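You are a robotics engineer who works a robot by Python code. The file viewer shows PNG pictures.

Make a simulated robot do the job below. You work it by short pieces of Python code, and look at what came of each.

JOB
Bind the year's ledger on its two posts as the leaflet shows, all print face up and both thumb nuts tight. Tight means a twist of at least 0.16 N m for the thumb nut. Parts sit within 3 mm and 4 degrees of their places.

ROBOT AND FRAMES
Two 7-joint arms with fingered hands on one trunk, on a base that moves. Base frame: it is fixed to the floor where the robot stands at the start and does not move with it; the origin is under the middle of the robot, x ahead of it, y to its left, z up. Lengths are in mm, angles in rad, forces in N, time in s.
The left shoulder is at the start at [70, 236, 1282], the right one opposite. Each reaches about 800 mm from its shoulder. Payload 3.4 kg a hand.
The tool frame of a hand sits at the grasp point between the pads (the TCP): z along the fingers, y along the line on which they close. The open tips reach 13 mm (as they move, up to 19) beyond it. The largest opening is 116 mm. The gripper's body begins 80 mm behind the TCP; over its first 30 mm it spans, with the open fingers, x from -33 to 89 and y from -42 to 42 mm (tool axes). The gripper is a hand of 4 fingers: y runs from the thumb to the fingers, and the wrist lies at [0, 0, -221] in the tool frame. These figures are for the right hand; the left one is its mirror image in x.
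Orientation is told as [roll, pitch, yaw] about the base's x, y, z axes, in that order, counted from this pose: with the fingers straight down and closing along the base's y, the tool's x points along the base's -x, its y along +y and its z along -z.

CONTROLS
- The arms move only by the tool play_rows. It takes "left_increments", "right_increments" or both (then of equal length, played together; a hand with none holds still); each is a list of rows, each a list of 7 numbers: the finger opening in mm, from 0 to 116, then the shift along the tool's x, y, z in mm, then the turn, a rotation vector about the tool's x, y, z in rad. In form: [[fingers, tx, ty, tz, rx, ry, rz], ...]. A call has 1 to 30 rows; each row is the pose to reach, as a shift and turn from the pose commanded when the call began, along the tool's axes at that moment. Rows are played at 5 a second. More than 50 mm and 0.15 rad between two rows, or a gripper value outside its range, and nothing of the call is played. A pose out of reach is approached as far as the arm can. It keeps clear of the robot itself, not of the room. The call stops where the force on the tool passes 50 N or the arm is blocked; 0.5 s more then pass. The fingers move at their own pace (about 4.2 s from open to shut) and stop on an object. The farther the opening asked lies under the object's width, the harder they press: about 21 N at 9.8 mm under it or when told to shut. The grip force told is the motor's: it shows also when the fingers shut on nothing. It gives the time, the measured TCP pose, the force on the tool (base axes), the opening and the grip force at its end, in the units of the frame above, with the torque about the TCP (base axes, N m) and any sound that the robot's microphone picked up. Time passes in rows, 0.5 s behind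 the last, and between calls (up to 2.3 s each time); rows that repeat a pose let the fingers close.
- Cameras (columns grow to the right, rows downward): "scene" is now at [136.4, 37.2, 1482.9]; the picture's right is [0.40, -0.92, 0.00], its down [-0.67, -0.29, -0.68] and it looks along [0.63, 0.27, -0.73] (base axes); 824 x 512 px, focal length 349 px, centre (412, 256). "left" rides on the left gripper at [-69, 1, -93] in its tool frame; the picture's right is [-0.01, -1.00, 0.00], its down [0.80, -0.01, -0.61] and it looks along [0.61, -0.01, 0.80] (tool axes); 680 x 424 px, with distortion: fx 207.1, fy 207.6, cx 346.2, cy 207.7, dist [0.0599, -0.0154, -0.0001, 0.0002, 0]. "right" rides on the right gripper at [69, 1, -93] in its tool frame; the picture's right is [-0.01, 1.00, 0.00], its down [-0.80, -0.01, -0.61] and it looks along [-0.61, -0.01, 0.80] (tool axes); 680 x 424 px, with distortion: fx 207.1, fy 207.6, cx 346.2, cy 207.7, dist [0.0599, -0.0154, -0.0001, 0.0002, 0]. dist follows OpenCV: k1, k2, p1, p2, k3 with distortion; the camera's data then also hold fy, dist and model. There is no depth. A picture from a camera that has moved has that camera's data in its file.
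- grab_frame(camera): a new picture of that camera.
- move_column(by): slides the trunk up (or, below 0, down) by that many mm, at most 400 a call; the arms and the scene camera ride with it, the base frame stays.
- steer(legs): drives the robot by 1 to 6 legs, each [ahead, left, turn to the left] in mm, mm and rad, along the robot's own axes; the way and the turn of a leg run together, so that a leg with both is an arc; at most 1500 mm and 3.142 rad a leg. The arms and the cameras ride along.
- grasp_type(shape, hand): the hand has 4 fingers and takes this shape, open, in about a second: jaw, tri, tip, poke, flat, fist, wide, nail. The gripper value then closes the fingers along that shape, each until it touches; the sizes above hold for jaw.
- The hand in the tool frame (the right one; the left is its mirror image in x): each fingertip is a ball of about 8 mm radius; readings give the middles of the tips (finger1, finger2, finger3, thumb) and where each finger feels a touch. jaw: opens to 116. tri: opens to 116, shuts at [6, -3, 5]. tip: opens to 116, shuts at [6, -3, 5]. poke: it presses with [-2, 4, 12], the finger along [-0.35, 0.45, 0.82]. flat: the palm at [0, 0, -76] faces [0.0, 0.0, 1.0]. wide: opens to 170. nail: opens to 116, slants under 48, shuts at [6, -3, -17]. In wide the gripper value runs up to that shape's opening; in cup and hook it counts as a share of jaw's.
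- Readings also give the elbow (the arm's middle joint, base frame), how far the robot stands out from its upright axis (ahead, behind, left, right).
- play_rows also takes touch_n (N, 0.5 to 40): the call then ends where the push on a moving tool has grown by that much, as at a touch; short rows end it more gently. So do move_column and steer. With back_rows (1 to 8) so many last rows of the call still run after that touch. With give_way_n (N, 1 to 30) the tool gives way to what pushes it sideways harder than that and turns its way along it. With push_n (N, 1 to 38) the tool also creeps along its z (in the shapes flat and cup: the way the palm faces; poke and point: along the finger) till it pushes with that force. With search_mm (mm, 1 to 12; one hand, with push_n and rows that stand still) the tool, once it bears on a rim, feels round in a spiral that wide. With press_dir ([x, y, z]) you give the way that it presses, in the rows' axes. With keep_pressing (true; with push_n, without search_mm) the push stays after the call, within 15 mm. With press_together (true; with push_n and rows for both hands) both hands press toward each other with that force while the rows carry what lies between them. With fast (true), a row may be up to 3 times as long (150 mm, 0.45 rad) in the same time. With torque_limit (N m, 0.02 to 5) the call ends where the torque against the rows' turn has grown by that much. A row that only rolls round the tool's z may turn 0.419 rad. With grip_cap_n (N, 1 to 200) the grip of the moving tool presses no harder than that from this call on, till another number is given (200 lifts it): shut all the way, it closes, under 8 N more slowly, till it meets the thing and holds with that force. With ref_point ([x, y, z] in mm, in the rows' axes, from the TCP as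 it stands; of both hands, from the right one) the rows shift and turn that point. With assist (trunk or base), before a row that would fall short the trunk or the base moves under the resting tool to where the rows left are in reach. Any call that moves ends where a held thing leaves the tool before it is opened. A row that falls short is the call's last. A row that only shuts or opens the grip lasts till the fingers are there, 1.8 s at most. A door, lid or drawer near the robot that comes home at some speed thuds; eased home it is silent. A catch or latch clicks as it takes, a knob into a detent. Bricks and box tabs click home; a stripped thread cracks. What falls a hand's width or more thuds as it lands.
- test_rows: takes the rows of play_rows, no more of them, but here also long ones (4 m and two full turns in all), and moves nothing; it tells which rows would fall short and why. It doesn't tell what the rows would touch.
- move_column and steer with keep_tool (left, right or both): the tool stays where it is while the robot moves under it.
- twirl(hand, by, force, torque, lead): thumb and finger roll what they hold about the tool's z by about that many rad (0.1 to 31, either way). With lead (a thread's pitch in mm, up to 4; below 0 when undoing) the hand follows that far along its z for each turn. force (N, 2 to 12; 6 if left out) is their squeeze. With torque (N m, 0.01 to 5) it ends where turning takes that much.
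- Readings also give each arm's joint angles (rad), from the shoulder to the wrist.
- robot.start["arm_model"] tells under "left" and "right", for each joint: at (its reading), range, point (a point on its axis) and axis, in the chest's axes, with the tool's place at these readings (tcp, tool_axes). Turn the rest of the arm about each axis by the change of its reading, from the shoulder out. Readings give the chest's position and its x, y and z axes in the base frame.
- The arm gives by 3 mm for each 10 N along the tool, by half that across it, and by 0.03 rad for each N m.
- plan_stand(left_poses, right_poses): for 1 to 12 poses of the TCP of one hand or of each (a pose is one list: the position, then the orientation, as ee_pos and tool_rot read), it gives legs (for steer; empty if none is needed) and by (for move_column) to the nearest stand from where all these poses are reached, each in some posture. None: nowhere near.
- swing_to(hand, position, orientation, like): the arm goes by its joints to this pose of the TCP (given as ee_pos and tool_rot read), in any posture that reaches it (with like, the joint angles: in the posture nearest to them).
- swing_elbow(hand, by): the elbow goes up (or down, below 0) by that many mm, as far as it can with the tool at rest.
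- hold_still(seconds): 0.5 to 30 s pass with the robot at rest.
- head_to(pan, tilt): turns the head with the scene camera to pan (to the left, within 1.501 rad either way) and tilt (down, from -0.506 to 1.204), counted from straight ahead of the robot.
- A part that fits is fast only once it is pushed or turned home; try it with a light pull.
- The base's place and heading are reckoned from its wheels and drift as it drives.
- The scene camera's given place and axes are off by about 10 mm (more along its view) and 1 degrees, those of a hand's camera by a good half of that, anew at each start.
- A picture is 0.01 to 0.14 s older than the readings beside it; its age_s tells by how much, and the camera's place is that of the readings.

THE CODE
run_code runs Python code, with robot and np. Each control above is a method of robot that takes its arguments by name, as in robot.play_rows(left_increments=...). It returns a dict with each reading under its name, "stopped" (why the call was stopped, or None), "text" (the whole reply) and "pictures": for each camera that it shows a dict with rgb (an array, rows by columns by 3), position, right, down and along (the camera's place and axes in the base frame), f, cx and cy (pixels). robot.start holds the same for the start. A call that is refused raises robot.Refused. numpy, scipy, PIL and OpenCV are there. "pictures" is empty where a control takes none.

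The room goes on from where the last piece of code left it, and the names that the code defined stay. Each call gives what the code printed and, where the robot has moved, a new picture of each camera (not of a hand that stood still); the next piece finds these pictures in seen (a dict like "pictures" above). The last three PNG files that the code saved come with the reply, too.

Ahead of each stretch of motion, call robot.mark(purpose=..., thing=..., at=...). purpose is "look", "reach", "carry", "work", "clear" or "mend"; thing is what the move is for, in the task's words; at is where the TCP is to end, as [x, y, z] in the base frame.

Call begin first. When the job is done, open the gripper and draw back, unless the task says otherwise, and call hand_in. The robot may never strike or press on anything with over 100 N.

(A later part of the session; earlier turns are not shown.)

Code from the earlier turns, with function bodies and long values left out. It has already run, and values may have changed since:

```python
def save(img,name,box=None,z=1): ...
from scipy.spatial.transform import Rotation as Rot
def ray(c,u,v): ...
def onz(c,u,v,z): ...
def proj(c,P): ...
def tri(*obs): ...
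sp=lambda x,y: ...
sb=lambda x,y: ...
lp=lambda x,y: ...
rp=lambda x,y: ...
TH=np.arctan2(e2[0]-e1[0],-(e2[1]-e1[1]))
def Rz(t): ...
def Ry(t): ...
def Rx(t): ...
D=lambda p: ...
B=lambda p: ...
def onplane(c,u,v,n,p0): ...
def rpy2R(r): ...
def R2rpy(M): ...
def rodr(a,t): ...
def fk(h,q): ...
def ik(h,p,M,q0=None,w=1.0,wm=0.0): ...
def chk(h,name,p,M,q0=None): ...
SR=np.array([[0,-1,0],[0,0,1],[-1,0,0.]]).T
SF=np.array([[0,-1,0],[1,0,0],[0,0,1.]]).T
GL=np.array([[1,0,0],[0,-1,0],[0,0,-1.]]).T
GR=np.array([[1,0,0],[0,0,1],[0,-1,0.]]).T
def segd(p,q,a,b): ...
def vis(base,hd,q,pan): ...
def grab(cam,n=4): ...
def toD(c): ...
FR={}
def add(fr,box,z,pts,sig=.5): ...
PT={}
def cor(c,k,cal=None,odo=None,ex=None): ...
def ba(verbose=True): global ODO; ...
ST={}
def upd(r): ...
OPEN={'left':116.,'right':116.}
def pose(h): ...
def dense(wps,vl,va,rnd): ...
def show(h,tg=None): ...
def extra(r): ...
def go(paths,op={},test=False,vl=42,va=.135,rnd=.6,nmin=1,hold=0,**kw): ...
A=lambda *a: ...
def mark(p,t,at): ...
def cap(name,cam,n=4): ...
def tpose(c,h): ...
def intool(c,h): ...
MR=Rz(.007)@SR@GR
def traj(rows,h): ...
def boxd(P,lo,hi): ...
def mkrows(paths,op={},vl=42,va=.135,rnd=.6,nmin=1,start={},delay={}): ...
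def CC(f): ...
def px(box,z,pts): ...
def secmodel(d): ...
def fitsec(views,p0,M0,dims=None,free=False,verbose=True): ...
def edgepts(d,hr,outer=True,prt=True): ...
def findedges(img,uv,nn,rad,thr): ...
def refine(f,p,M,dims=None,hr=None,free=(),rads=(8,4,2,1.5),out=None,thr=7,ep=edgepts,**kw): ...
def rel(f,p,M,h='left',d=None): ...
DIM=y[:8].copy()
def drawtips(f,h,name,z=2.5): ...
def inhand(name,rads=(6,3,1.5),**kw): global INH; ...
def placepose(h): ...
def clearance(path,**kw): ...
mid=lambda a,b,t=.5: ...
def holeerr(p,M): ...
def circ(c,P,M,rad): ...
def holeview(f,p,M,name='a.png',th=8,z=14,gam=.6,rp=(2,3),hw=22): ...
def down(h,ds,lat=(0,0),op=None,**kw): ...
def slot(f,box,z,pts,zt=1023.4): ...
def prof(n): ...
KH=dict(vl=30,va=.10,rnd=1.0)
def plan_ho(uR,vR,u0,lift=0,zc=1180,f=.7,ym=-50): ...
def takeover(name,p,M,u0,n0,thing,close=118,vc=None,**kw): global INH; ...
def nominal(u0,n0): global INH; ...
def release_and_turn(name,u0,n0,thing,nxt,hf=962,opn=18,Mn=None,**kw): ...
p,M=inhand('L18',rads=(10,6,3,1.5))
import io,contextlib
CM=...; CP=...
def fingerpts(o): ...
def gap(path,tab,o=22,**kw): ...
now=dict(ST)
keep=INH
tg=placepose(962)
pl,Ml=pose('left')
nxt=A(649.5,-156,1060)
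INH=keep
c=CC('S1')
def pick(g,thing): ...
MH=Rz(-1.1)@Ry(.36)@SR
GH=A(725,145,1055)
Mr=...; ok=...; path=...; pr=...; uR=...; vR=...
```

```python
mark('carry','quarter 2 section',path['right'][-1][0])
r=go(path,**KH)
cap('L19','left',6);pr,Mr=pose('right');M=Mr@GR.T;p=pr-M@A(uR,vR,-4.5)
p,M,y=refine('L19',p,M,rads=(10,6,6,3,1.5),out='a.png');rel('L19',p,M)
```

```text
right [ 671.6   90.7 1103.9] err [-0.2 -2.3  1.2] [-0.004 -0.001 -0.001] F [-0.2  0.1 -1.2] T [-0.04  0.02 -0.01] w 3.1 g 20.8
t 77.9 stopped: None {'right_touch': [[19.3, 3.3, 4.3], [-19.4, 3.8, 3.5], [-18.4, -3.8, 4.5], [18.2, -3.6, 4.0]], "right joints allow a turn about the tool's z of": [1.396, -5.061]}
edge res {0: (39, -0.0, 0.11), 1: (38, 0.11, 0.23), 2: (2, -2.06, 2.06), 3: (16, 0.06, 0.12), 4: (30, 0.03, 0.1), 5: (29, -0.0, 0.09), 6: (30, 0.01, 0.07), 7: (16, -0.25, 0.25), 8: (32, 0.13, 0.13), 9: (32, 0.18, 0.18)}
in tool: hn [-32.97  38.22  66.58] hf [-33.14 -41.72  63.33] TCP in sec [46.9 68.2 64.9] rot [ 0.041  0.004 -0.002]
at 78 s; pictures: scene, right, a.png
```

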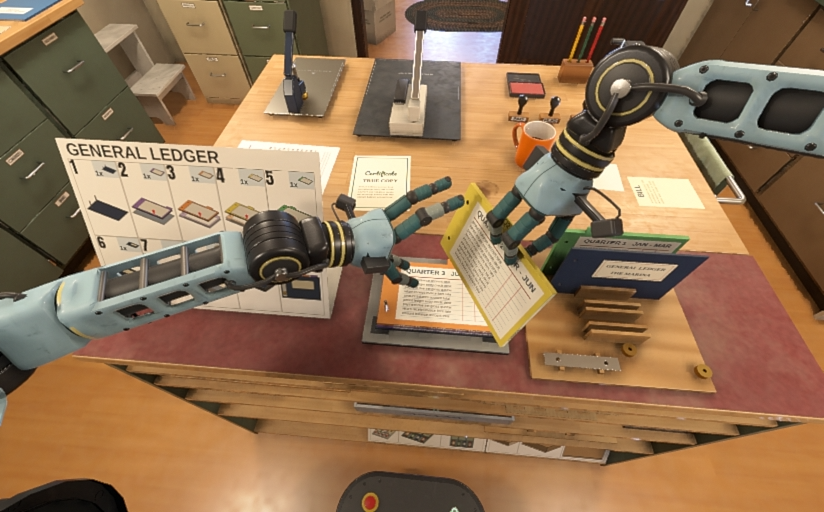

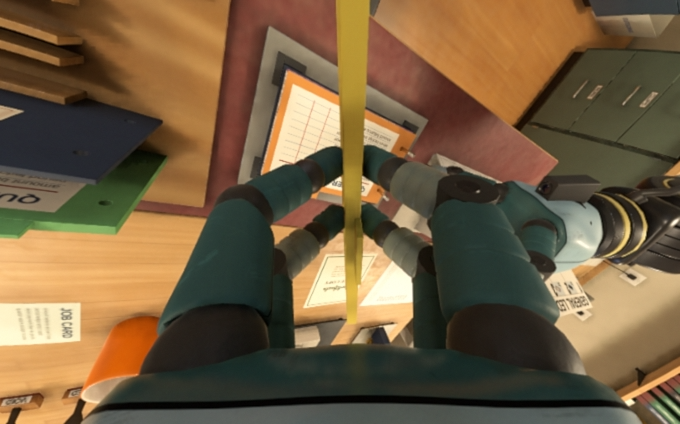

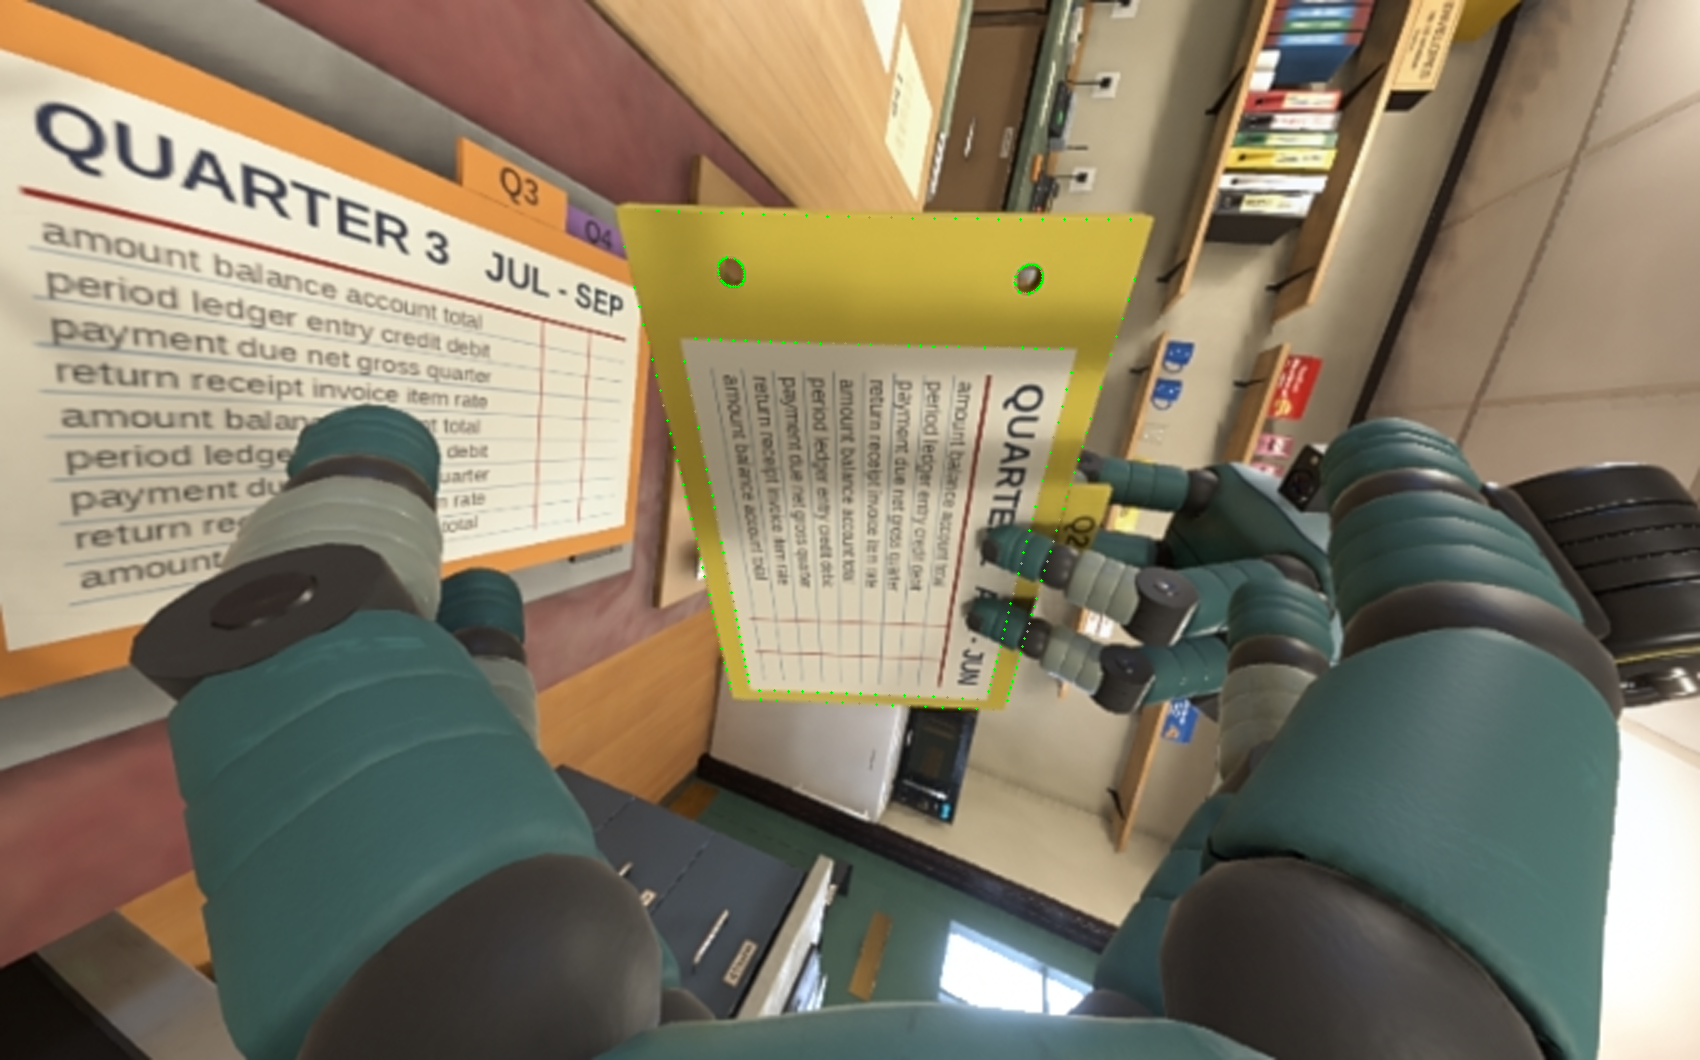

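```python
def cap(name,cam,n=4):
    c=toD(grab(cam,n));FR[name]=(cam,c,1)
    if cam=='left':
        k=CC(name);tM=np.stack([k['right'],k['down'],k['along']],1)@CM.T;tM=Rot.from_matrix(tM).as_matrix()
        ST['left_ee_pos']=B(k['position']-tM@CP);ST['left_tool_rot']=R2rpy(Rz(TH)@tM)
    c['st']=dict(ST);return c
def takeover(name,p,M,u0,n0,thing,close=116,**kw):
    global INH
    vc=DIM[1]/2-.6
    g=p+M@A(u0,vc,n0);path={'left':[(g+M[:,2]*28,M@GL),(g,M@GL)]}
    t=robot.test_rows(**mkrows(path,vl=18))['text']
    if 'every row is in reach' not in t: print(t);return
    mark('reach',thing,g);r=go(path,vl=18)
    cap(name,'left',6);p,M,y=refine(name,p,M,rads=(10,6,4,1.5),**kw);INH=rel(name,p,M);t=-INH[1].T@INH[0]
    if r['stopped'] or abs(t[1]-vc)>3 or abs(t[2]-n0)>3.5 or abs(t[0]-u0)>3.5: return
    d=[float(u0-t[0]),float(t[1]-vc),float(t[2]-n0)]
    r=upd(robot.play_rows(left_increments=[[close]+d+[0,0,0]]*8));OPEN['left']=float(close);show('left');show('right');extra(r);print(r['left_fingertips'])
    nominal(u0,n0+2);return inhand(name+'c',rads=(10,6,4,1.5),**kw)
res=takeover('L20',p,M,49,-13,'quarter 2 section')
```

```text
left [ 730.1  127.8 1052.5] err [-0.  -3.4  3.6] [-0.002 -0.004  0.001] F [-0.7  0.4 -0.5] T [ 0.01 -0.   -0.03] w 155.3 g 0.1
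t 80.0 stopped: None {'right_touch': [[18.9, 4.5, 5.0], [-18.4, 4.5, 4.4], [-18.8, -3.8, 4.1], [17.7, -4.0, 3.8]], "left joints allow a turn about the tool's z of": [3.84, -3.84]}
edge res {0: (39, 0.06, 0.11), 1: (25, 0.21, 0.31), 2: (19, -0.34, 0.38), 3: (15, 0.13, 0.13), 4: (30, -0.01, 0.03), 5: (26, -0.06, 0.14), 6: (30, 0.22, 0.22), 7: (16, -0.15, 0.15), 8: (31, 0.15, 0.16), 9: (31, 0.14, 0.14)}
in tool: hn [-35.96  41.94 -14.  ] hf [-36.21 -38.06 -14.11] TCP in sec [ 49.6  69.2 -14.2] rot [ 0.001  0.004 -0.003]
left [ 729.6  131.9 1050.4]  F [-1.3 -0.1  3.2] T [-0.08  0.02  0.  ] w 137.3 g 14.2
right [ 671.4   91.6 1102.8]  F [ 2.3 -0.7 -3.8] T [-0.11  0.03 -0.07] w 2.9 g 20.8
t 82.2 stopped: None {'left_mean force': [-1.05, -0.48, 1.75], 'left_touch': [[-19.1, 68.6, -10.2], [19.0, 67.7, -10.8], [19.4, -67.0, -10.5], [-19.4, -65.3, -11.7]], 'right_mean force': [0.72, 0.41, -3.63], 'right_touch': [[19.2, 4.2, 4.0], [-19.1, 4.3, 3.8], [-18.6, -4.0, 4.3], [18.1, -4.5, 4.1]], "left joints allow a turn about the tool's z of": [3.84, -3.84]}
[[-18.9, 76.4, -2.2], [19.8, 76.5, -2.0], [19.4, -76.4, -0.2], [-18.9, -74.8, -0.2]]
edge res {0: (38, -0.01, 0.08), 1: (28, 0.29, 0.59), 2: (17, -0.26, 0.26), 3: (16, 0.08, 0.1), 4: (30, 0.08, 0.08), 5: (26, -0.01, 0.11), 6: (30, 0.17, 0.17), 7: (16, -0.12, 0.12), 8: (31, 0.14, 0.2), 9: (31, 0.22, 0.22)}
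in tool: hn [-34.99  40.63 -10.3 ] hf [-35.31 -39.36 -11.19] TCP in sec [ 48.6  67.8 -11.2] rot [ 0.011  0.012 -0.004]
at 82 s; pictures: scene, left
```

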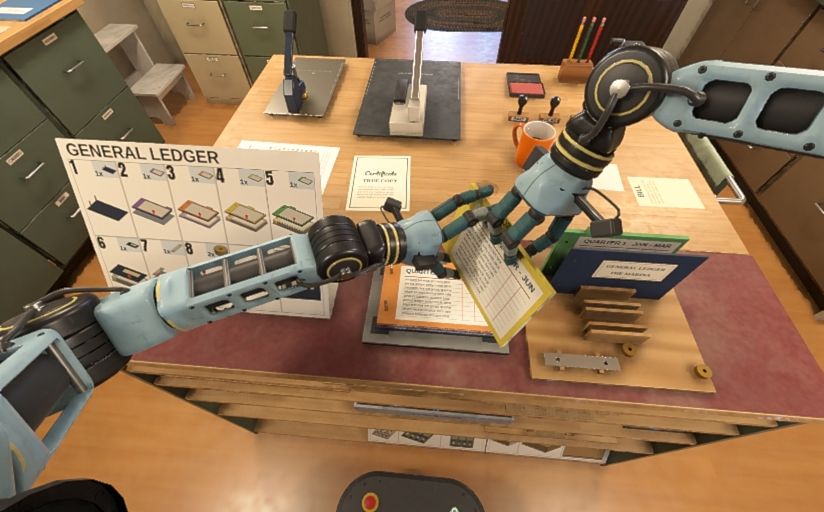

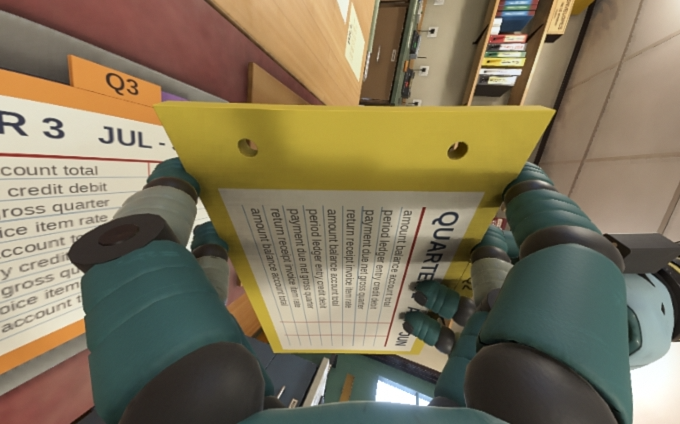

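```python
r=upd(robot.play_rows(left_increments=[[100,0,0,0,0,0,0]]*2));OPEN['left']=100.;show('left');show('right');extra(r);print(r['left_fingertips'])
p,M=inhand('L21')
```

```text
left [ 729.5  132.  1050.6]  F [-1.1  1.2  3.2] T [-0.11  0.03 -0.02] w 138.0 g 20.9
right [ 671.4   91.5 1102.7]  F [ 1.8 -1.3 -5.2] T [-0.11  0.02 -0.1 ] w 2.9 g 20.8
t 83.2 stopped: None {'left_mean force': [-1.64, -0.05, 2.57], 'left_touch': [[-19.4, 69.3, -9.9], [18.8, 69.5, -10.1], [18.9, -65.9, -11.1], [-18.9, -65.1, -10.6]], 'right_mean force': [1.57, -0.02, -4.07], 'right_touch': [[19.0, 4.4, 4.1], [-19.1, 4.3, 4.3], [-19.0, -3.6, 4.3], [17.4, -4.5, 5.2]], "left joints allow a turn about the tool's z of": [3.84, -3.84]}
[[-18.9, 76.4, -2.2], [19.8, 76.5, -2.0], [19.0, -74.9, -1.2], [-18.5, -73.9, 0.3]]
edge res {0: (37, 0.07, 0.1), 1: (27, 0.22, 0.32), 2: (18, -0.39, 0.39), 3: (15, 0.04, 0.13), 4: (30, 0.01, 0.08), 5: (27, 0.0, 0.11), 6: (30, 0.19, 0.19), 7: (16, -0.09, 0.09), 8: (31, 0.11, 0.2), 9: (31, 0.15, 0.16)}
in tool: hn [-34.97  40.91  -9.61] hf [-35.32 -39.08 -10.57] TCP in sec [ 48.6  68.  -10.6] rot [ 0.012  0.014 -0.004]
at 83 s; pictures: scene
```

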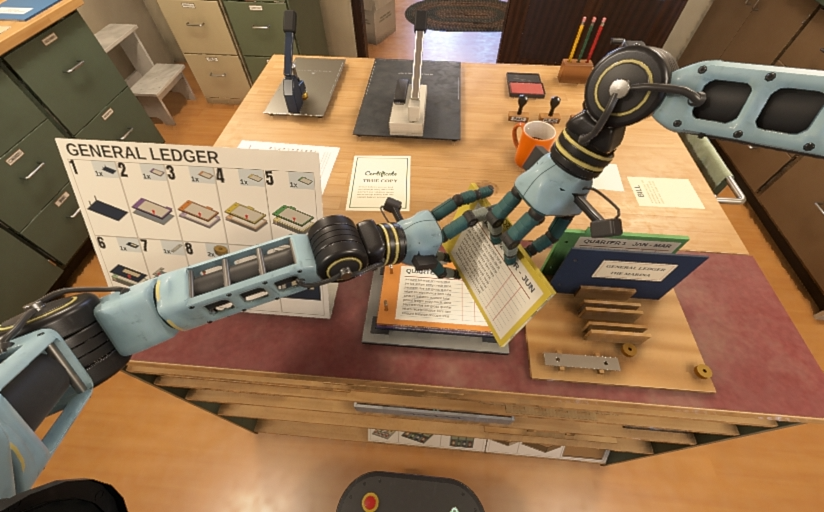

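```python
mark('clear','quarter 2 section',pose('right')[0]+[0,0,45])
r=upd(robot.play_rows(right_increments=[[22,0,0,0,0,0,0]]));OPEN['right']=22.;show('left');extra(r)
p,M=inhand('L22',rads=(10,6,3,1.5))
tg=placepose(964);pl,Ml=pose('left');pr,Mr=pose('right');nxt=A(779,-198,1062)
path={'left':[((pl+tg[0])/2+[0,-8,-4],mid(Ml,tg[1],.5)),tg],'right':[(pr-Mr[:,2]*55,Mr),(nxt+[0,40,70],mid(Mr,MR,.85)),(nxt,MR)]}
KW=dict(vl={'left':20,'right':32},va={'left':.085,'right':.12},delay={'left':4})
clearance(path,**KW);print(gap(path,80,**KW))
```

```text
left [ 730.1  131.4 1049.7]  F [ 0.9 -0.3 -0.6] T [ 0.04 -0.09 -0.01] w 138.0 g 20.8
t 84.4 stopped: None {'left_mean force': [-0.62, 0.04, 0.81], 'left_touch': [[-18.8, 68.8, -8.4], [18.8, 69.8, -9.0], [18.9, -65.8, -9.8], [-18.4, -66.2, -9.9]], 'right_mean force': [0.89, -0.18, -1.83], "right joints allow a turn about the tool's z of": [1.396, -5.061]}
edge res {0: (36, 0.03, 0.1), 1: (24, -0.01, 0.43), 2: (18, -0.39, 0.39), 3: (14, 0.14, 0.19), 4: (30, -0.0, 0.05), 5: (24, 0.11, 0.15), 6: (30, 0.11, 0.13), 7: (16, -0.09, 0.1), 8: (31, 0.08, 0.15), 9: (32, 0.15, 0.16)}
in tool: hn [-35.06  41.23  -9.49] hf [-35.28 -38.76 -10.56] TCP in sec [ 48.7  68.4 -10.1] rot [ 0.013  0.002 -0.003]
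zmin,posts,rack,right [(984, 101, 97, 0), (984, 101, 97, 0), (984, 101, 97, 1), (984, 101, 97, 19), (983, 99, 96, 27), (981, 94, 95, 32), (977, 87, 91, 48), (972, 77, 87, 69), (968, 69, 81, 90), (964, 61, 75, 111), (960, 53, 69, 131), (957, 46, 63, 150), (955, 40, 59, 163), (953, 34, 55, 172), (951, 28, 52, 178), (950, 23, 48, 181), (950, 17, 46, 183), (950, 12, 45, 186), (950, 7, 47, 190), (951, 5, 52, 197), (951, 5, 58, 204), (952, 8, 65, 213), (953, 10, 73, 224), (954, 11, 81, 236), (955, 11, 88, 246), (956, 10, 92, 252), (956, 10, 93, 255)]
every row is in reach
[4, 5, 10, 21, 37, 60, 85, 110, 129, 145, 163, 178, 184, 188, 192, 195, 197, 202, 207, 212, 218, 226, 235, 245, 254, 260, 262]
at 84 s; pictures: scene, right
```

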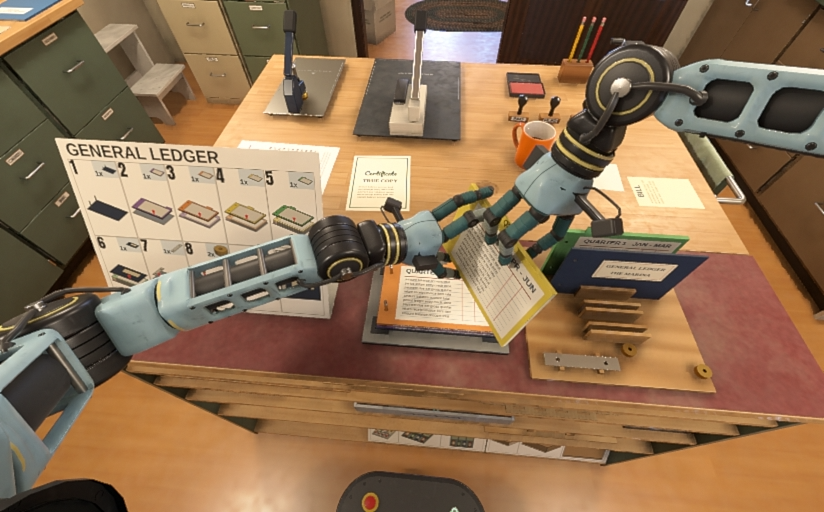

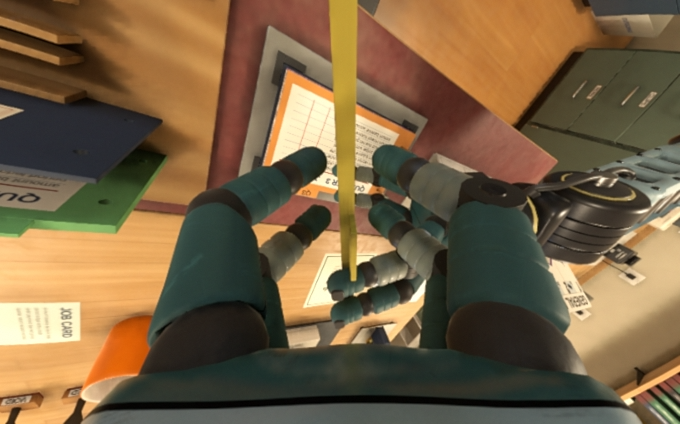

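```python
def tipgap(path,**kw):
    rows=mkrows(path,**kw);T=np.array(ST['left_fingertips'])
    return min(boxd(b+T@Mb.T,(653,267,0),(740,273,946))-9 for b,Mb in traj(rows,'left'))
path['left'][0]=((pl+tg[0])/2+[0,-12,12],mid(Ml,tg[1],.5));print(tipgap(path,**KW))
if tipgap(path,**KW)>10:
    mark('carry','quarter 2 section',tg[0]);r=go(path,{'right':lambda t:22 if t<.4 else 18},**KW)
    p,M=inhand('L23',rads=(10,6,6,3,1.5));holeerr(p,M)
```

```text
25.49869939501101
left [697.2 235.5 953.3] err [-0.8  0.5 -0.6] [-0.002  0.01  -0.005] F [ 0.2 -1.   0.2] T [0.1  0.02 0.  ] w 137.1 g 20.8
right [ 779.5 -198.3 1062.2] err [ 0.5 -0.3  0.2] [ 0.004  0.002 -0.006] F [-0.2 -0.7 -0.4] T [0.   0.03 0.05] w 16.9 g 0.0
t 90.2 stopped: None {'left_touch': [[-19.4, 69.5, 0.3], [19.2, 69.8, 1.3], [18.6, -64.2, -9.9], [-18.8, -64.8, -10.2]], "left joints allow a turn about the tool's z of": [4.189, -2.094], "right joints allow a turn about the tool's z of": [2.793, -3.142]}
edge res {0: (37, 0.01, 0.15), 1: (39, -0.01, 0.13), 2: (14, -0.38, 0.53), 3: (16, 0.06, 0.06), 4: (30, -0.01, 0.09), 5: (30, 0.03, 0.08), 6: (30, 0.12, 0.15), 7: (16, -0.13, 0.13), 8: (32, 0.2, 0.2), 9: (30, 0.16, 0.19)}
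in tool: hn [-35.32  42.34  -2.97] hf [-35.44 -37.42  -9.22] TCP in sec [49.  69.3 -5.8] rot [ 0.078 -0.014 -0.002]
hole-post near [-1.08  0.67 10.65] far [-1.67  0.09 15.29] normal [-0.057 -0.014  0.998]
at 90 s; pictures: scene, right, left
```

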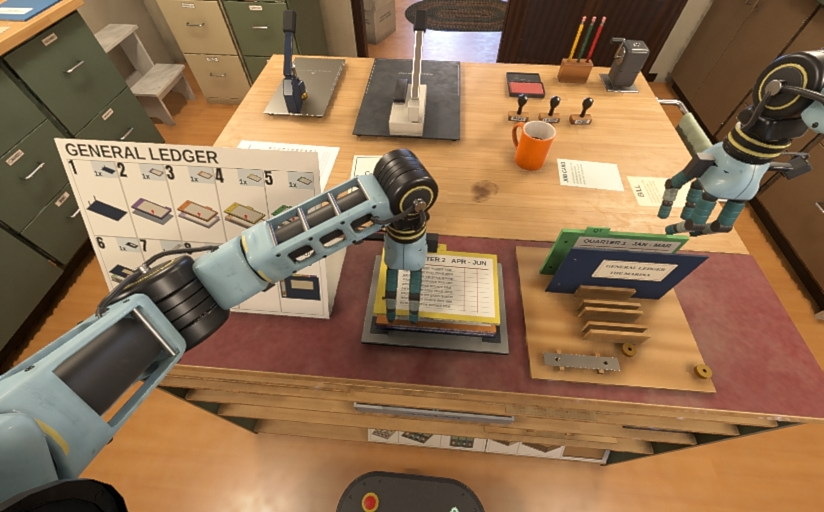

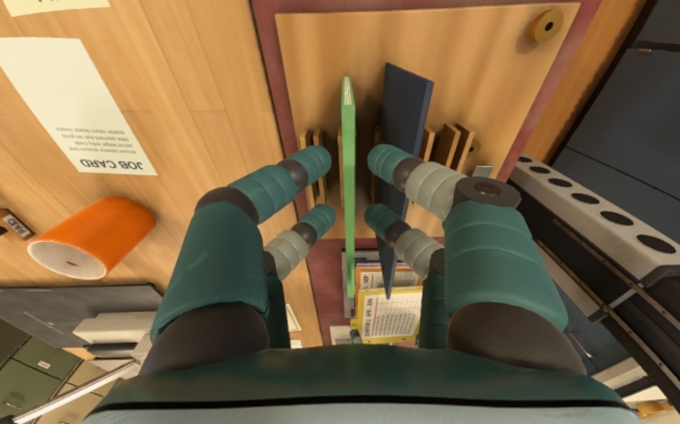

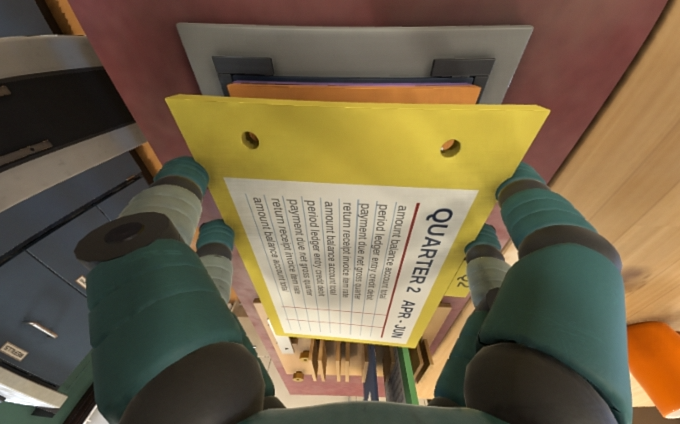

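```python
mark('carry','quarter 2 section',placepose(922)[0])
r=go({'left':[placepose(956)]},vl=4,va=.025)
p,M=inhand('L24',rads=(8,4,1.5));holeerr(p,M);holeview('L24',p,M)
```

```text
left [697.8 234.1 953. ] err [-1.1 -0.6  2.8] [0.002 0.004 0.005] F [ 0.1 -0.1  2.2] T [0.05 0.11 0.01] w 99.3 g 0.0
t 91.6 stopped: stopped in row 4 (left hand): the held thing left the tool; the commanded pose is now the measured one {'left_touch': [[-20.1, 57.3, 10.1], None, None, None], "left joints allow a turn about the tool's z of": [4.014, -2.094], 'stopped in row 4 (left hand)': 'the held thing left the tool; the commanded pose is now the measured one'}
edge res {0: (14, 0.05, 1.42), 1: (7, -0.06, 0.86), 2: (3, 0.38, 0.38), 3: (6, 0.62, 1.16), 4: (14, -0.06, 0.79), 5: (13, -0.09, 0.7), 6: (7, -0.14, 1.01), 7: (6, -0.34, 0.42), 9: (9, -0.09, 0.3)}
in tool: hn [-37.35  39.95  -7.54] hf [-36.83 -40.05  -7.72] TCP in sec [51.  67.6 -5.5] rot [ 0.002 -0.057  0.006]
hole-post near [ 1.91  2.02 19.62] far [ 1.17  1.54 13.04] normal [ 0.084 -0.048  0.995]
at 92 s; pictures: scene, left, a.png
```

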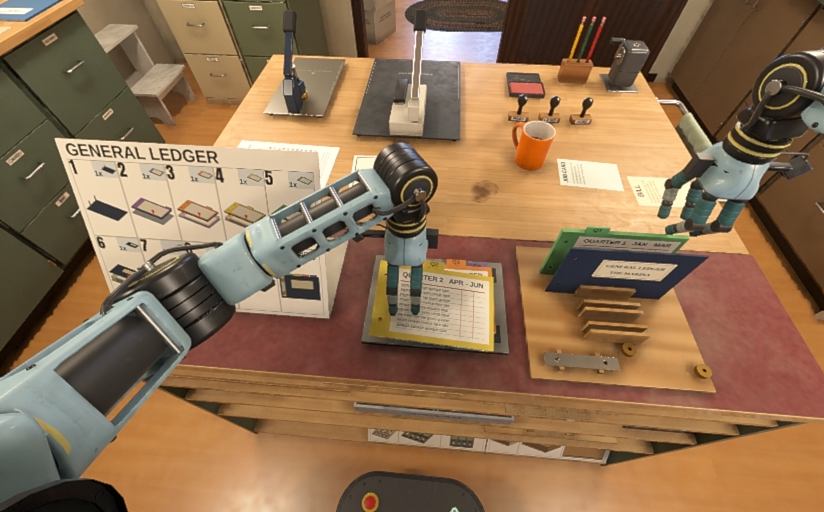

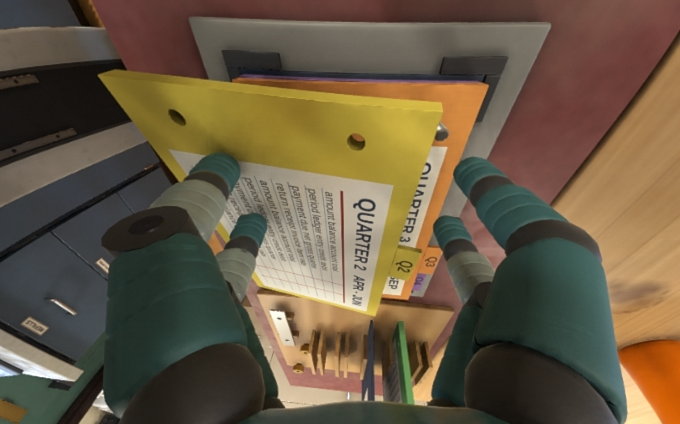

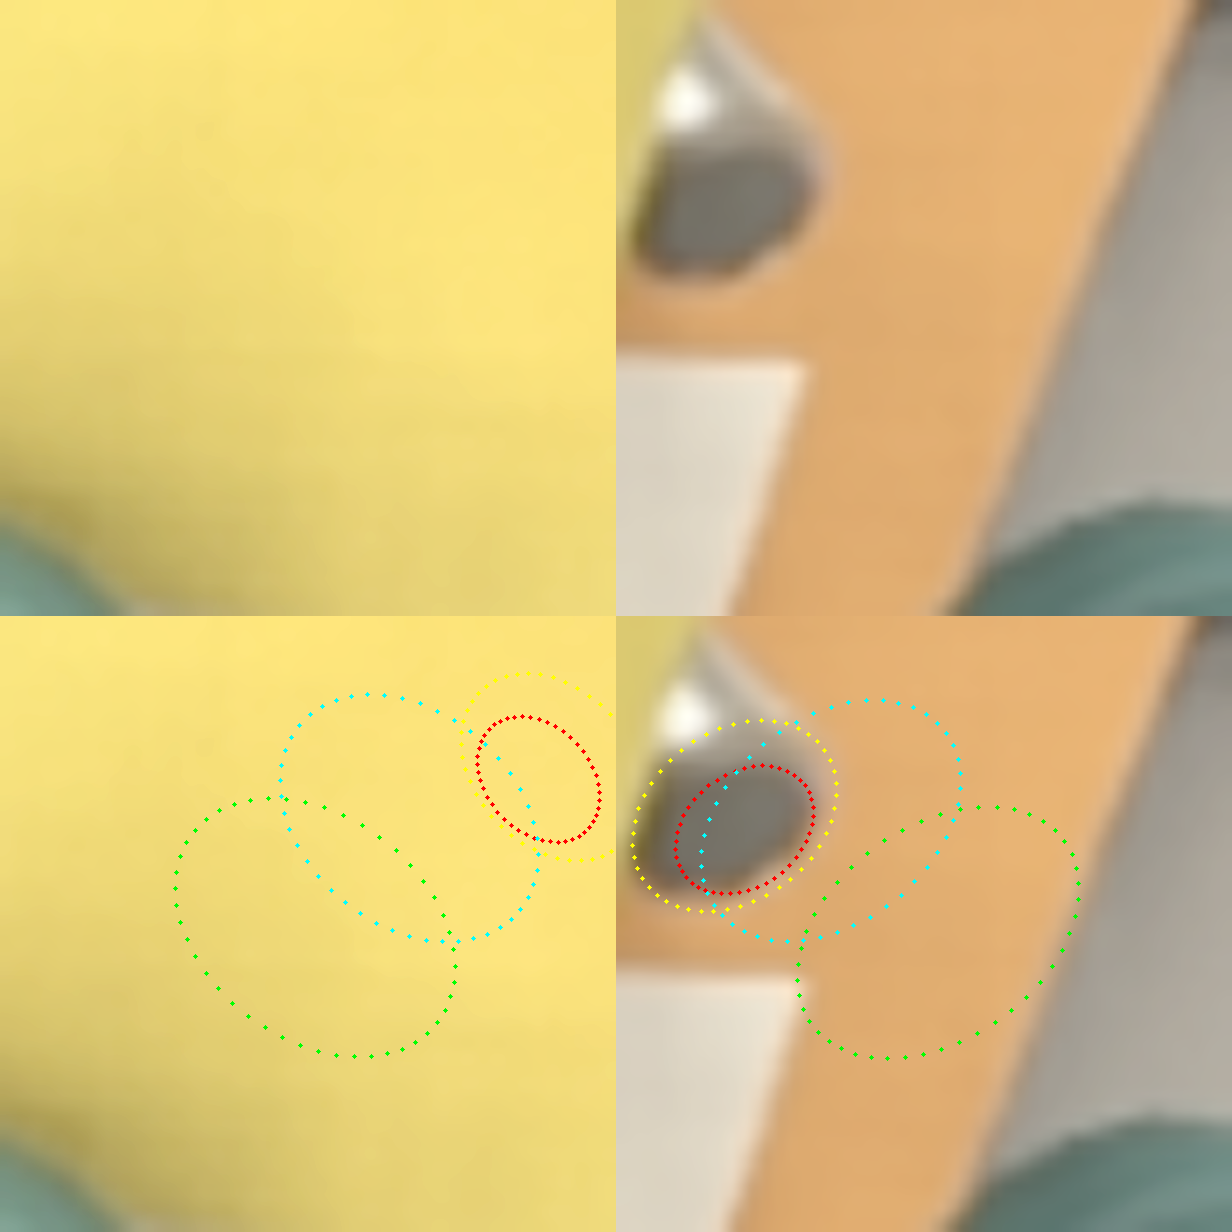

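```python
cap('S6','scene',8);cap('R11','right',6)
p0_,M0_,_=fitsec([('L24',dict(BL=A(98,75),TL=A(441,111),hn=A(177,117),hf=A(356,142),pTL=A(392,185),TR=A(375,315)),1)],A(600,283,955),SF)
p,M,y=refine('L24',p0_,M0_,rads=(4,2,1.5),out='a.png');holeerr(p,M);print(Rot.from_matrix(M@SF.T).as_rotvec())
for n,(u,v) in secmodel(DIM).items(): print(n,(p+M@A(u,v,0)).round(1))
for k in('pn1','pf1'): print(k,'in section frame',(M.T@(PT[k]-p)).round(1))
print(ST['left_fingertips'])
save(CC('S6')['rgb'],'b.png',(350,240,530,365),7);save(CC('R11')['rgb'],'c.png',(320,235,450,350),9)
```

```text
res [-0.1  0.   0.1  0.9  0.1  0.  -1.1 -0.4  1.  -0.9 -0.   0.2]
edge res {0: (23, 0.01, 0.11), 1: (37, -0.24, 0.29), 2: (18, -0.27, 0.27), 3: (10, 0.17, 0.17), 4: (15, 0.0, 0.1), 5: (30, 0.23, 0.23), 6: (29, 0.31, 0.4), 7: (9, -0.13, 0.13), 8: (32, 0.29, 0.29), 9: (32, 0.09, 0.2)}
hole-post near [-36.52   3.79   4.72] far [-37.93   1.88  17.04] normal [-0.154 -0.157  0.976]
[ 0.159 -0.154 -0.007]
BL [592.9 287.7 948.1]
TL [726.1 285.1 968.7]
BR [594.   80.3 914.9]
TR [727.2  77.8 935.4]
hn [620.  273.7 950.1]
hf [699.1 272.2 962.3]
pBL [602.5 256.3 944.6]
pTL [716.7 254.1 962.2]
pBR [603.4  88.1 917.6]
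pTR [717.6  85.9 935.2]
pn1 in section frame [18.3 62.8 -9.6]
pf1 in section frame [ 18.3 142.3 -22.1]
[[-19.0, 60.5, 4.3], [18.8, 57.8, 5.1], [19.1, -56.8, 5.6], [-18.2, -58.2, 4.3]]
at 92 s; pictures: a.png, b.png, c.png
```

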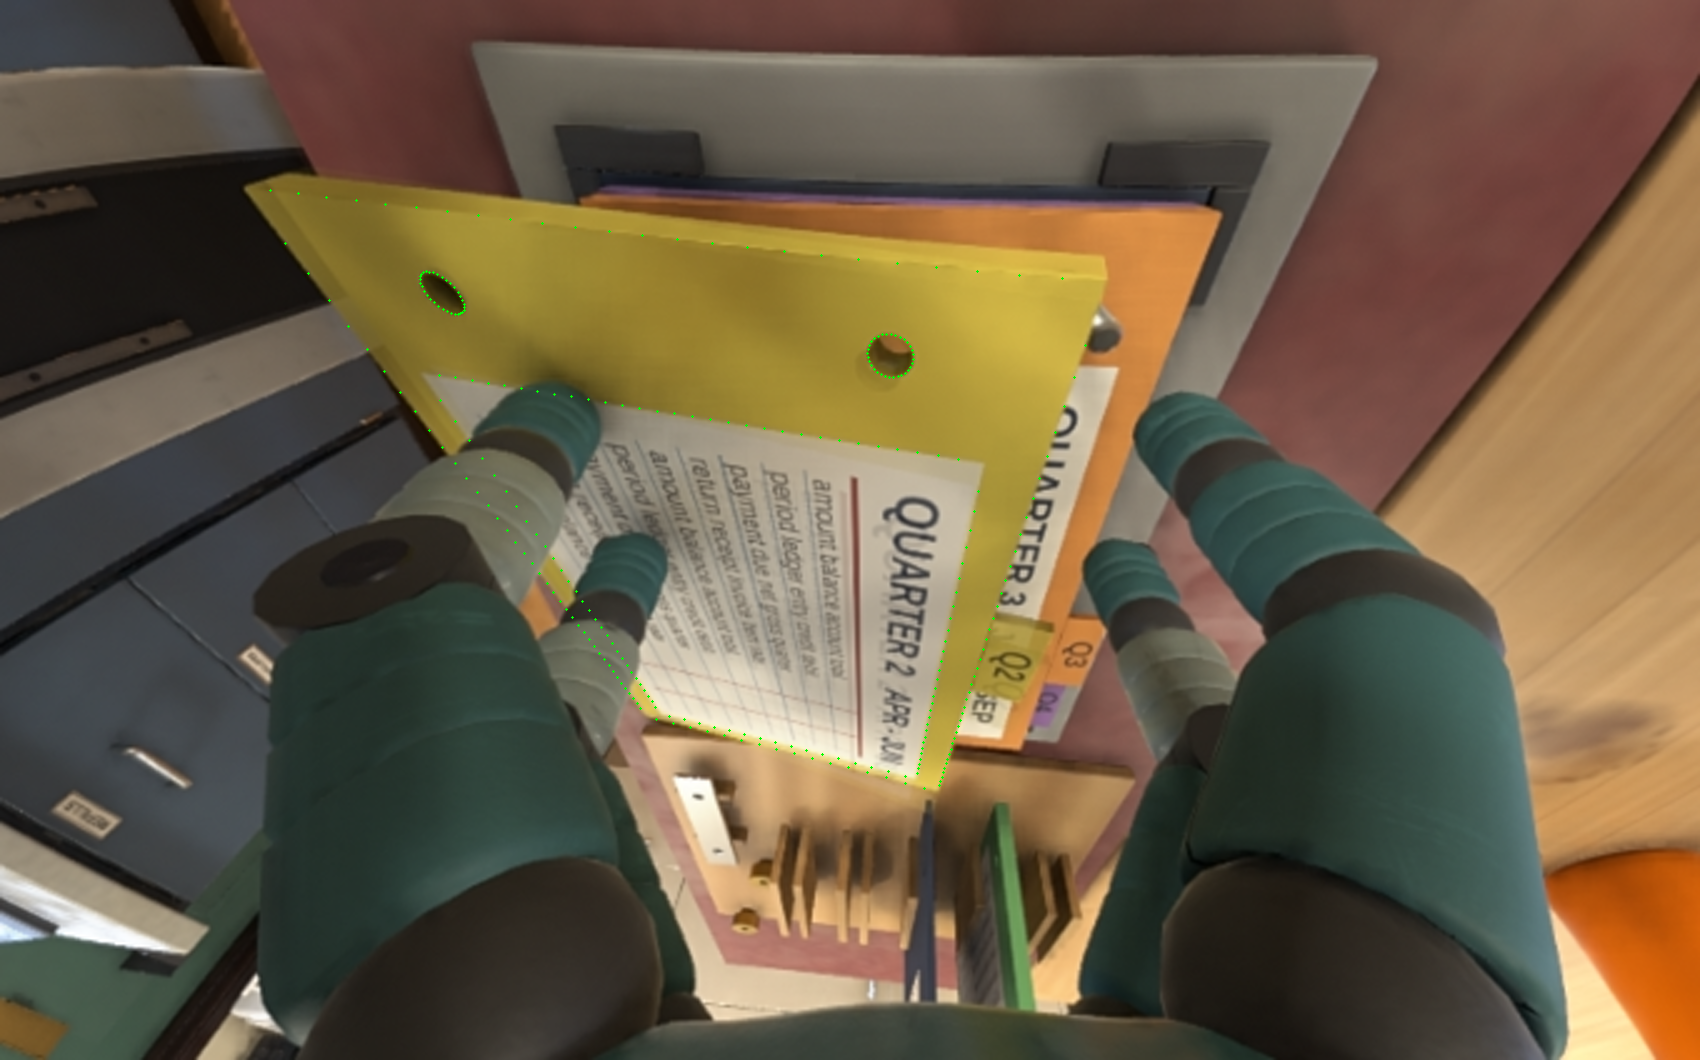

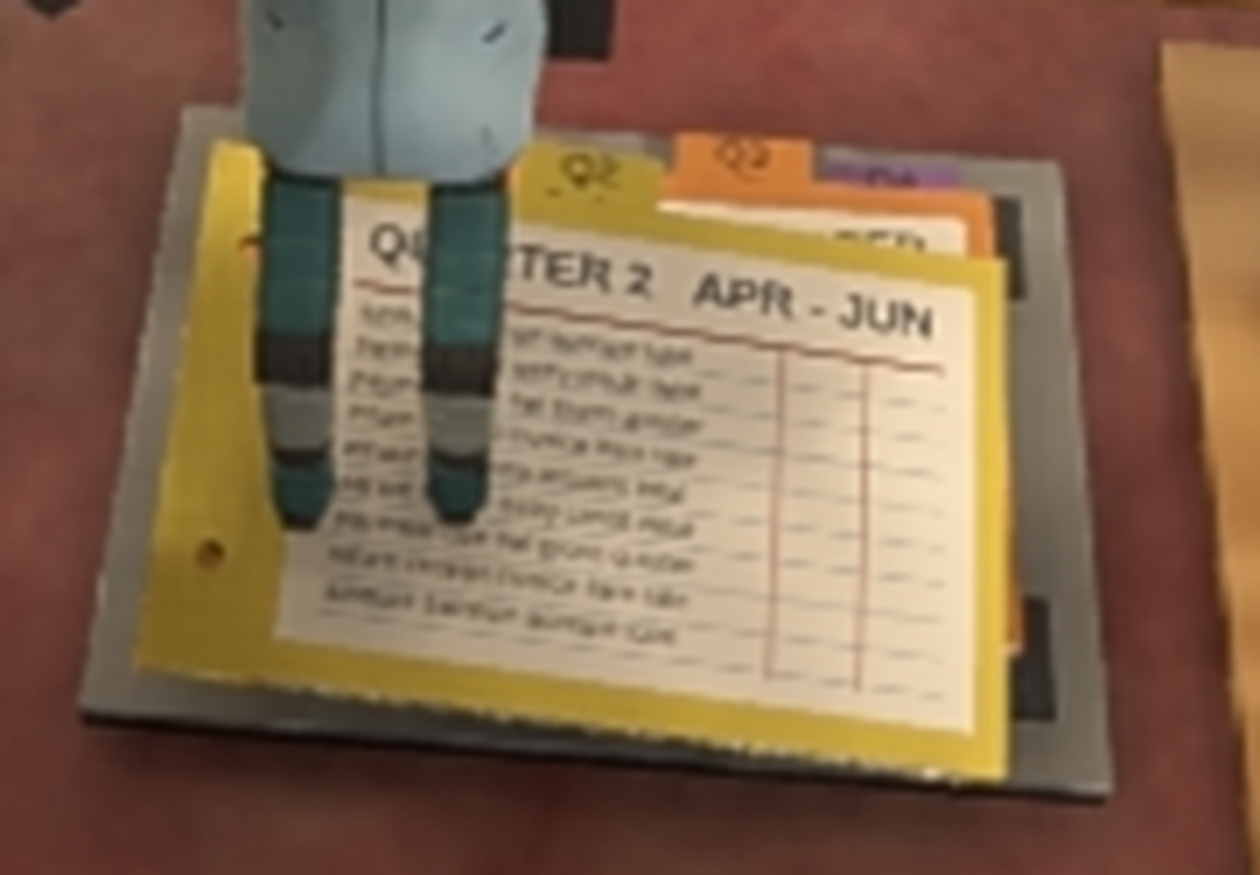

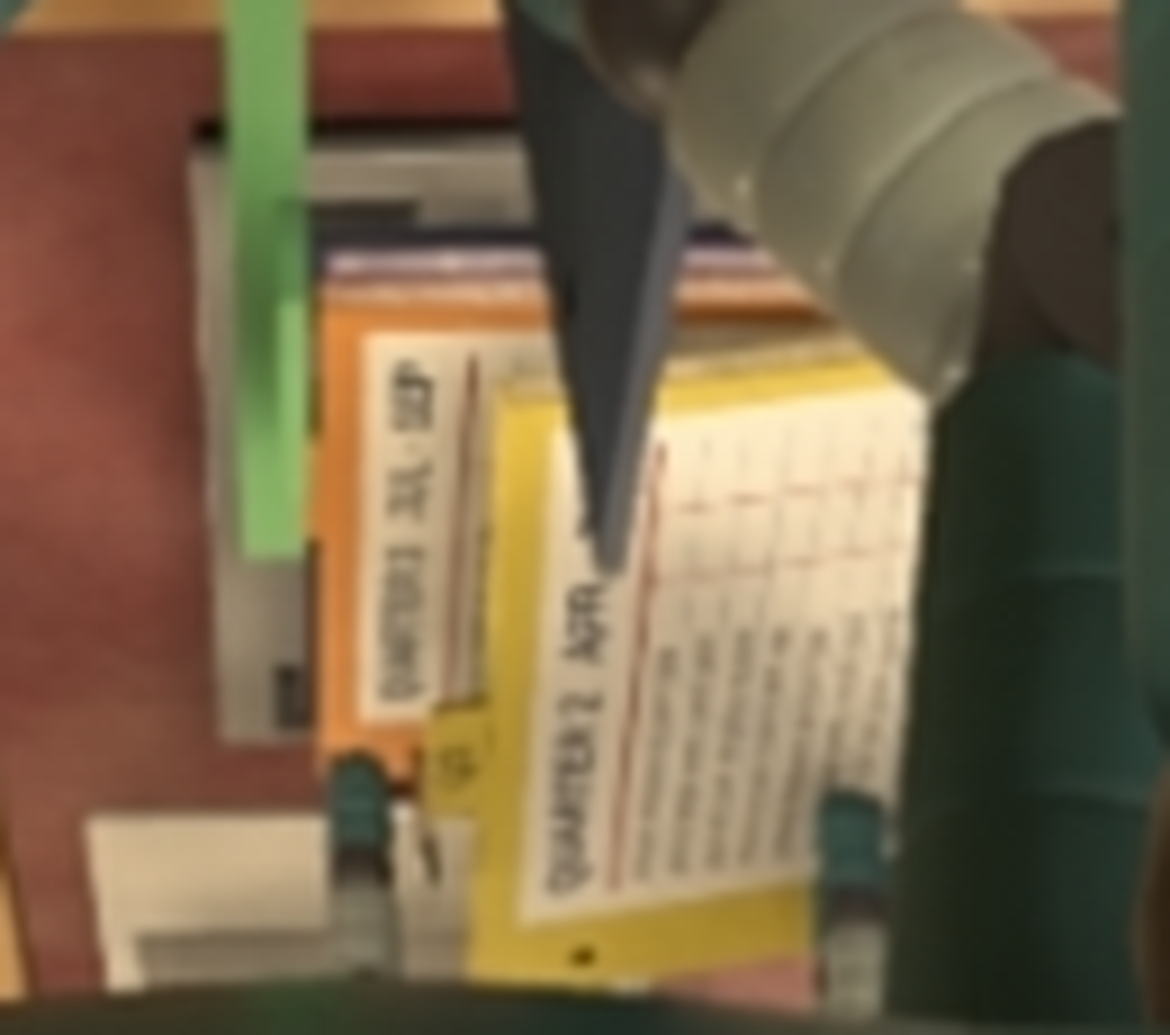

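```python
for f in('L6','L7','L8','L9','L11','L14c','L15','L15b','L17','L20c','L21','L22','L23'):
    st=FR[f][1]['st'];T=np.array(st['left_fingertips']);K=np.array(st['left_touch'],float)
    print(f,st['left_width'],'tips',T[:,1:].ravel(),'touch-tip',(K-T)[:,1:].ravel().round(1))
cap('L25','left',6);p,M,y=refine('L25',p,M,rads=(4,2,1.5));holeerr(p,M)
save(CC('L22')['rgb'],'a.png',(60,90,640,330),2.5)
cap('Rx','right',1);save(seen['right']['rgb'] if 'right' in seen else CC('Rx')['rgb'],'b.png',(300,230,440,340),4)
```

```text
L6 131.8 tips [ 73.2   0.2  72.3   0.7 -74.6   0.5 -72.8   0. ] touch-tip [-5.  -2.2 -5.6 -2.4  6.  -0.7  6.4 -0.6]
L7 138.4 tips [ 73.6  -0.5  73.9   0.  -75.4  -0.9 -75.4  -0.7] touch-tip [-6.5 -6.5 -7.6 -8.   7.3 -7.   7.9 -6. ]
L8 138.3 tips [ 75.1  -1.7  75.4  -1.  -75.4  -0.9 -75.4  -0.7] touch-tip [-7.7 -5.3 -8.6 -6.3  7.5 -6.9  7.8 -6.8]
L9 138.2 tips [ 75.1  -1.7  75.4  -1.  -75.4  -0.9 -75.4  -0.7] touch-tip [-7.6 -5.1 -8.6 -6.2  7.3 -6.5  7.5 -6.1]
L11 138.2 tips [ 75.1  -1.7  75.4  -1.  -75.4  -0.9 -74.2  -1.5] touch-tip [-8.5 -5.1 -8.1 -5.2  7.4 -5.8  5.9 -5.2]
L14c 135.1 tips [ 75.4  -2.   75.2  -0.2 -75.9  -1.7 -75.3  -1.4] touch-tip [-7.1 -4.6 -8.4 -7.1  8.3 -5.3  8.1 -6. ]
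L15 136.5 tips [ 75.4  -2.   75.2  -0.2 -75.9  -1.7 -74.2  -0.8] touch-tip [-7.5 -4.6 -8.5 -7.   7.6 -5.5  7.9 -6.6]
L15b 137.2 tips [ 73.8  -0.4  72.4   0.3 -76.8  -1.4 -75.9  -2.1] touch-tip [-7.6 -4.7 -6.7 -4.4  8.  -5.   6.6 -4.7]
L17 136.5 tips [ 71.5   2.1  71.3   0.6 -75.1  -1.3 -75.9  -2.1] touch-tip [-6.3 -6.6 -6.4 -1.7  4.8 -1.6  6.2 -2.9]
L20c 137.3 tips [ 76.4  -2.2  76.5  -2.  -76.4  -0.2 -74.8  -0.2] touch-tip [ -7.8  -8.   -8.8  -8.8   9.4 -10.3   9.5 -11.5]
L21 138.0 tips [ 76.4  -2.2  76.5  -2.  -74.9  -1.2 -73.9   0.3] touch-tip [ -7.1  -7.7  -7.   -8.1   9.   -9.9   8.8 -10.9]
L22 138.0 tips [ 76.4  -2.2  76.5  -2.  -74.   -0.6 -73.9   0.3] touch-tip [ -7.6  -6.2  -6.7  -7.    8.2  -9.2   7.7 -10.2]
L23 137.1 tips [ 75.1  -0.9  75.4  -1.6 -73.3   0.1 -72.    0.5] touch-tip [ -5.6   1.2  -5.6   2.9   9.1 -10.    7.2 -10.7]
edge res {0: (23, 0.09, 0.11), 1: (36, -0.15, 0.25), 2: (20, -0.25, 0.3), 3: (11, 0.18, 0.18), 4: (16, -0.01, 0.05), 5: (30, 0.19, 0.19), 6: (29, 0.29, 0.4), 7: (10, -0.07, 0.1), 8: (32, 0.3, 0.3), 9: (32, 0.09, 0.2)}
hole-post near [-36.53   3.76   4.71] far [-37.93   1.86  16.99] normal [-0.153 -0.157  0.976]
at 92 s; pictures: a.png, b.png
```

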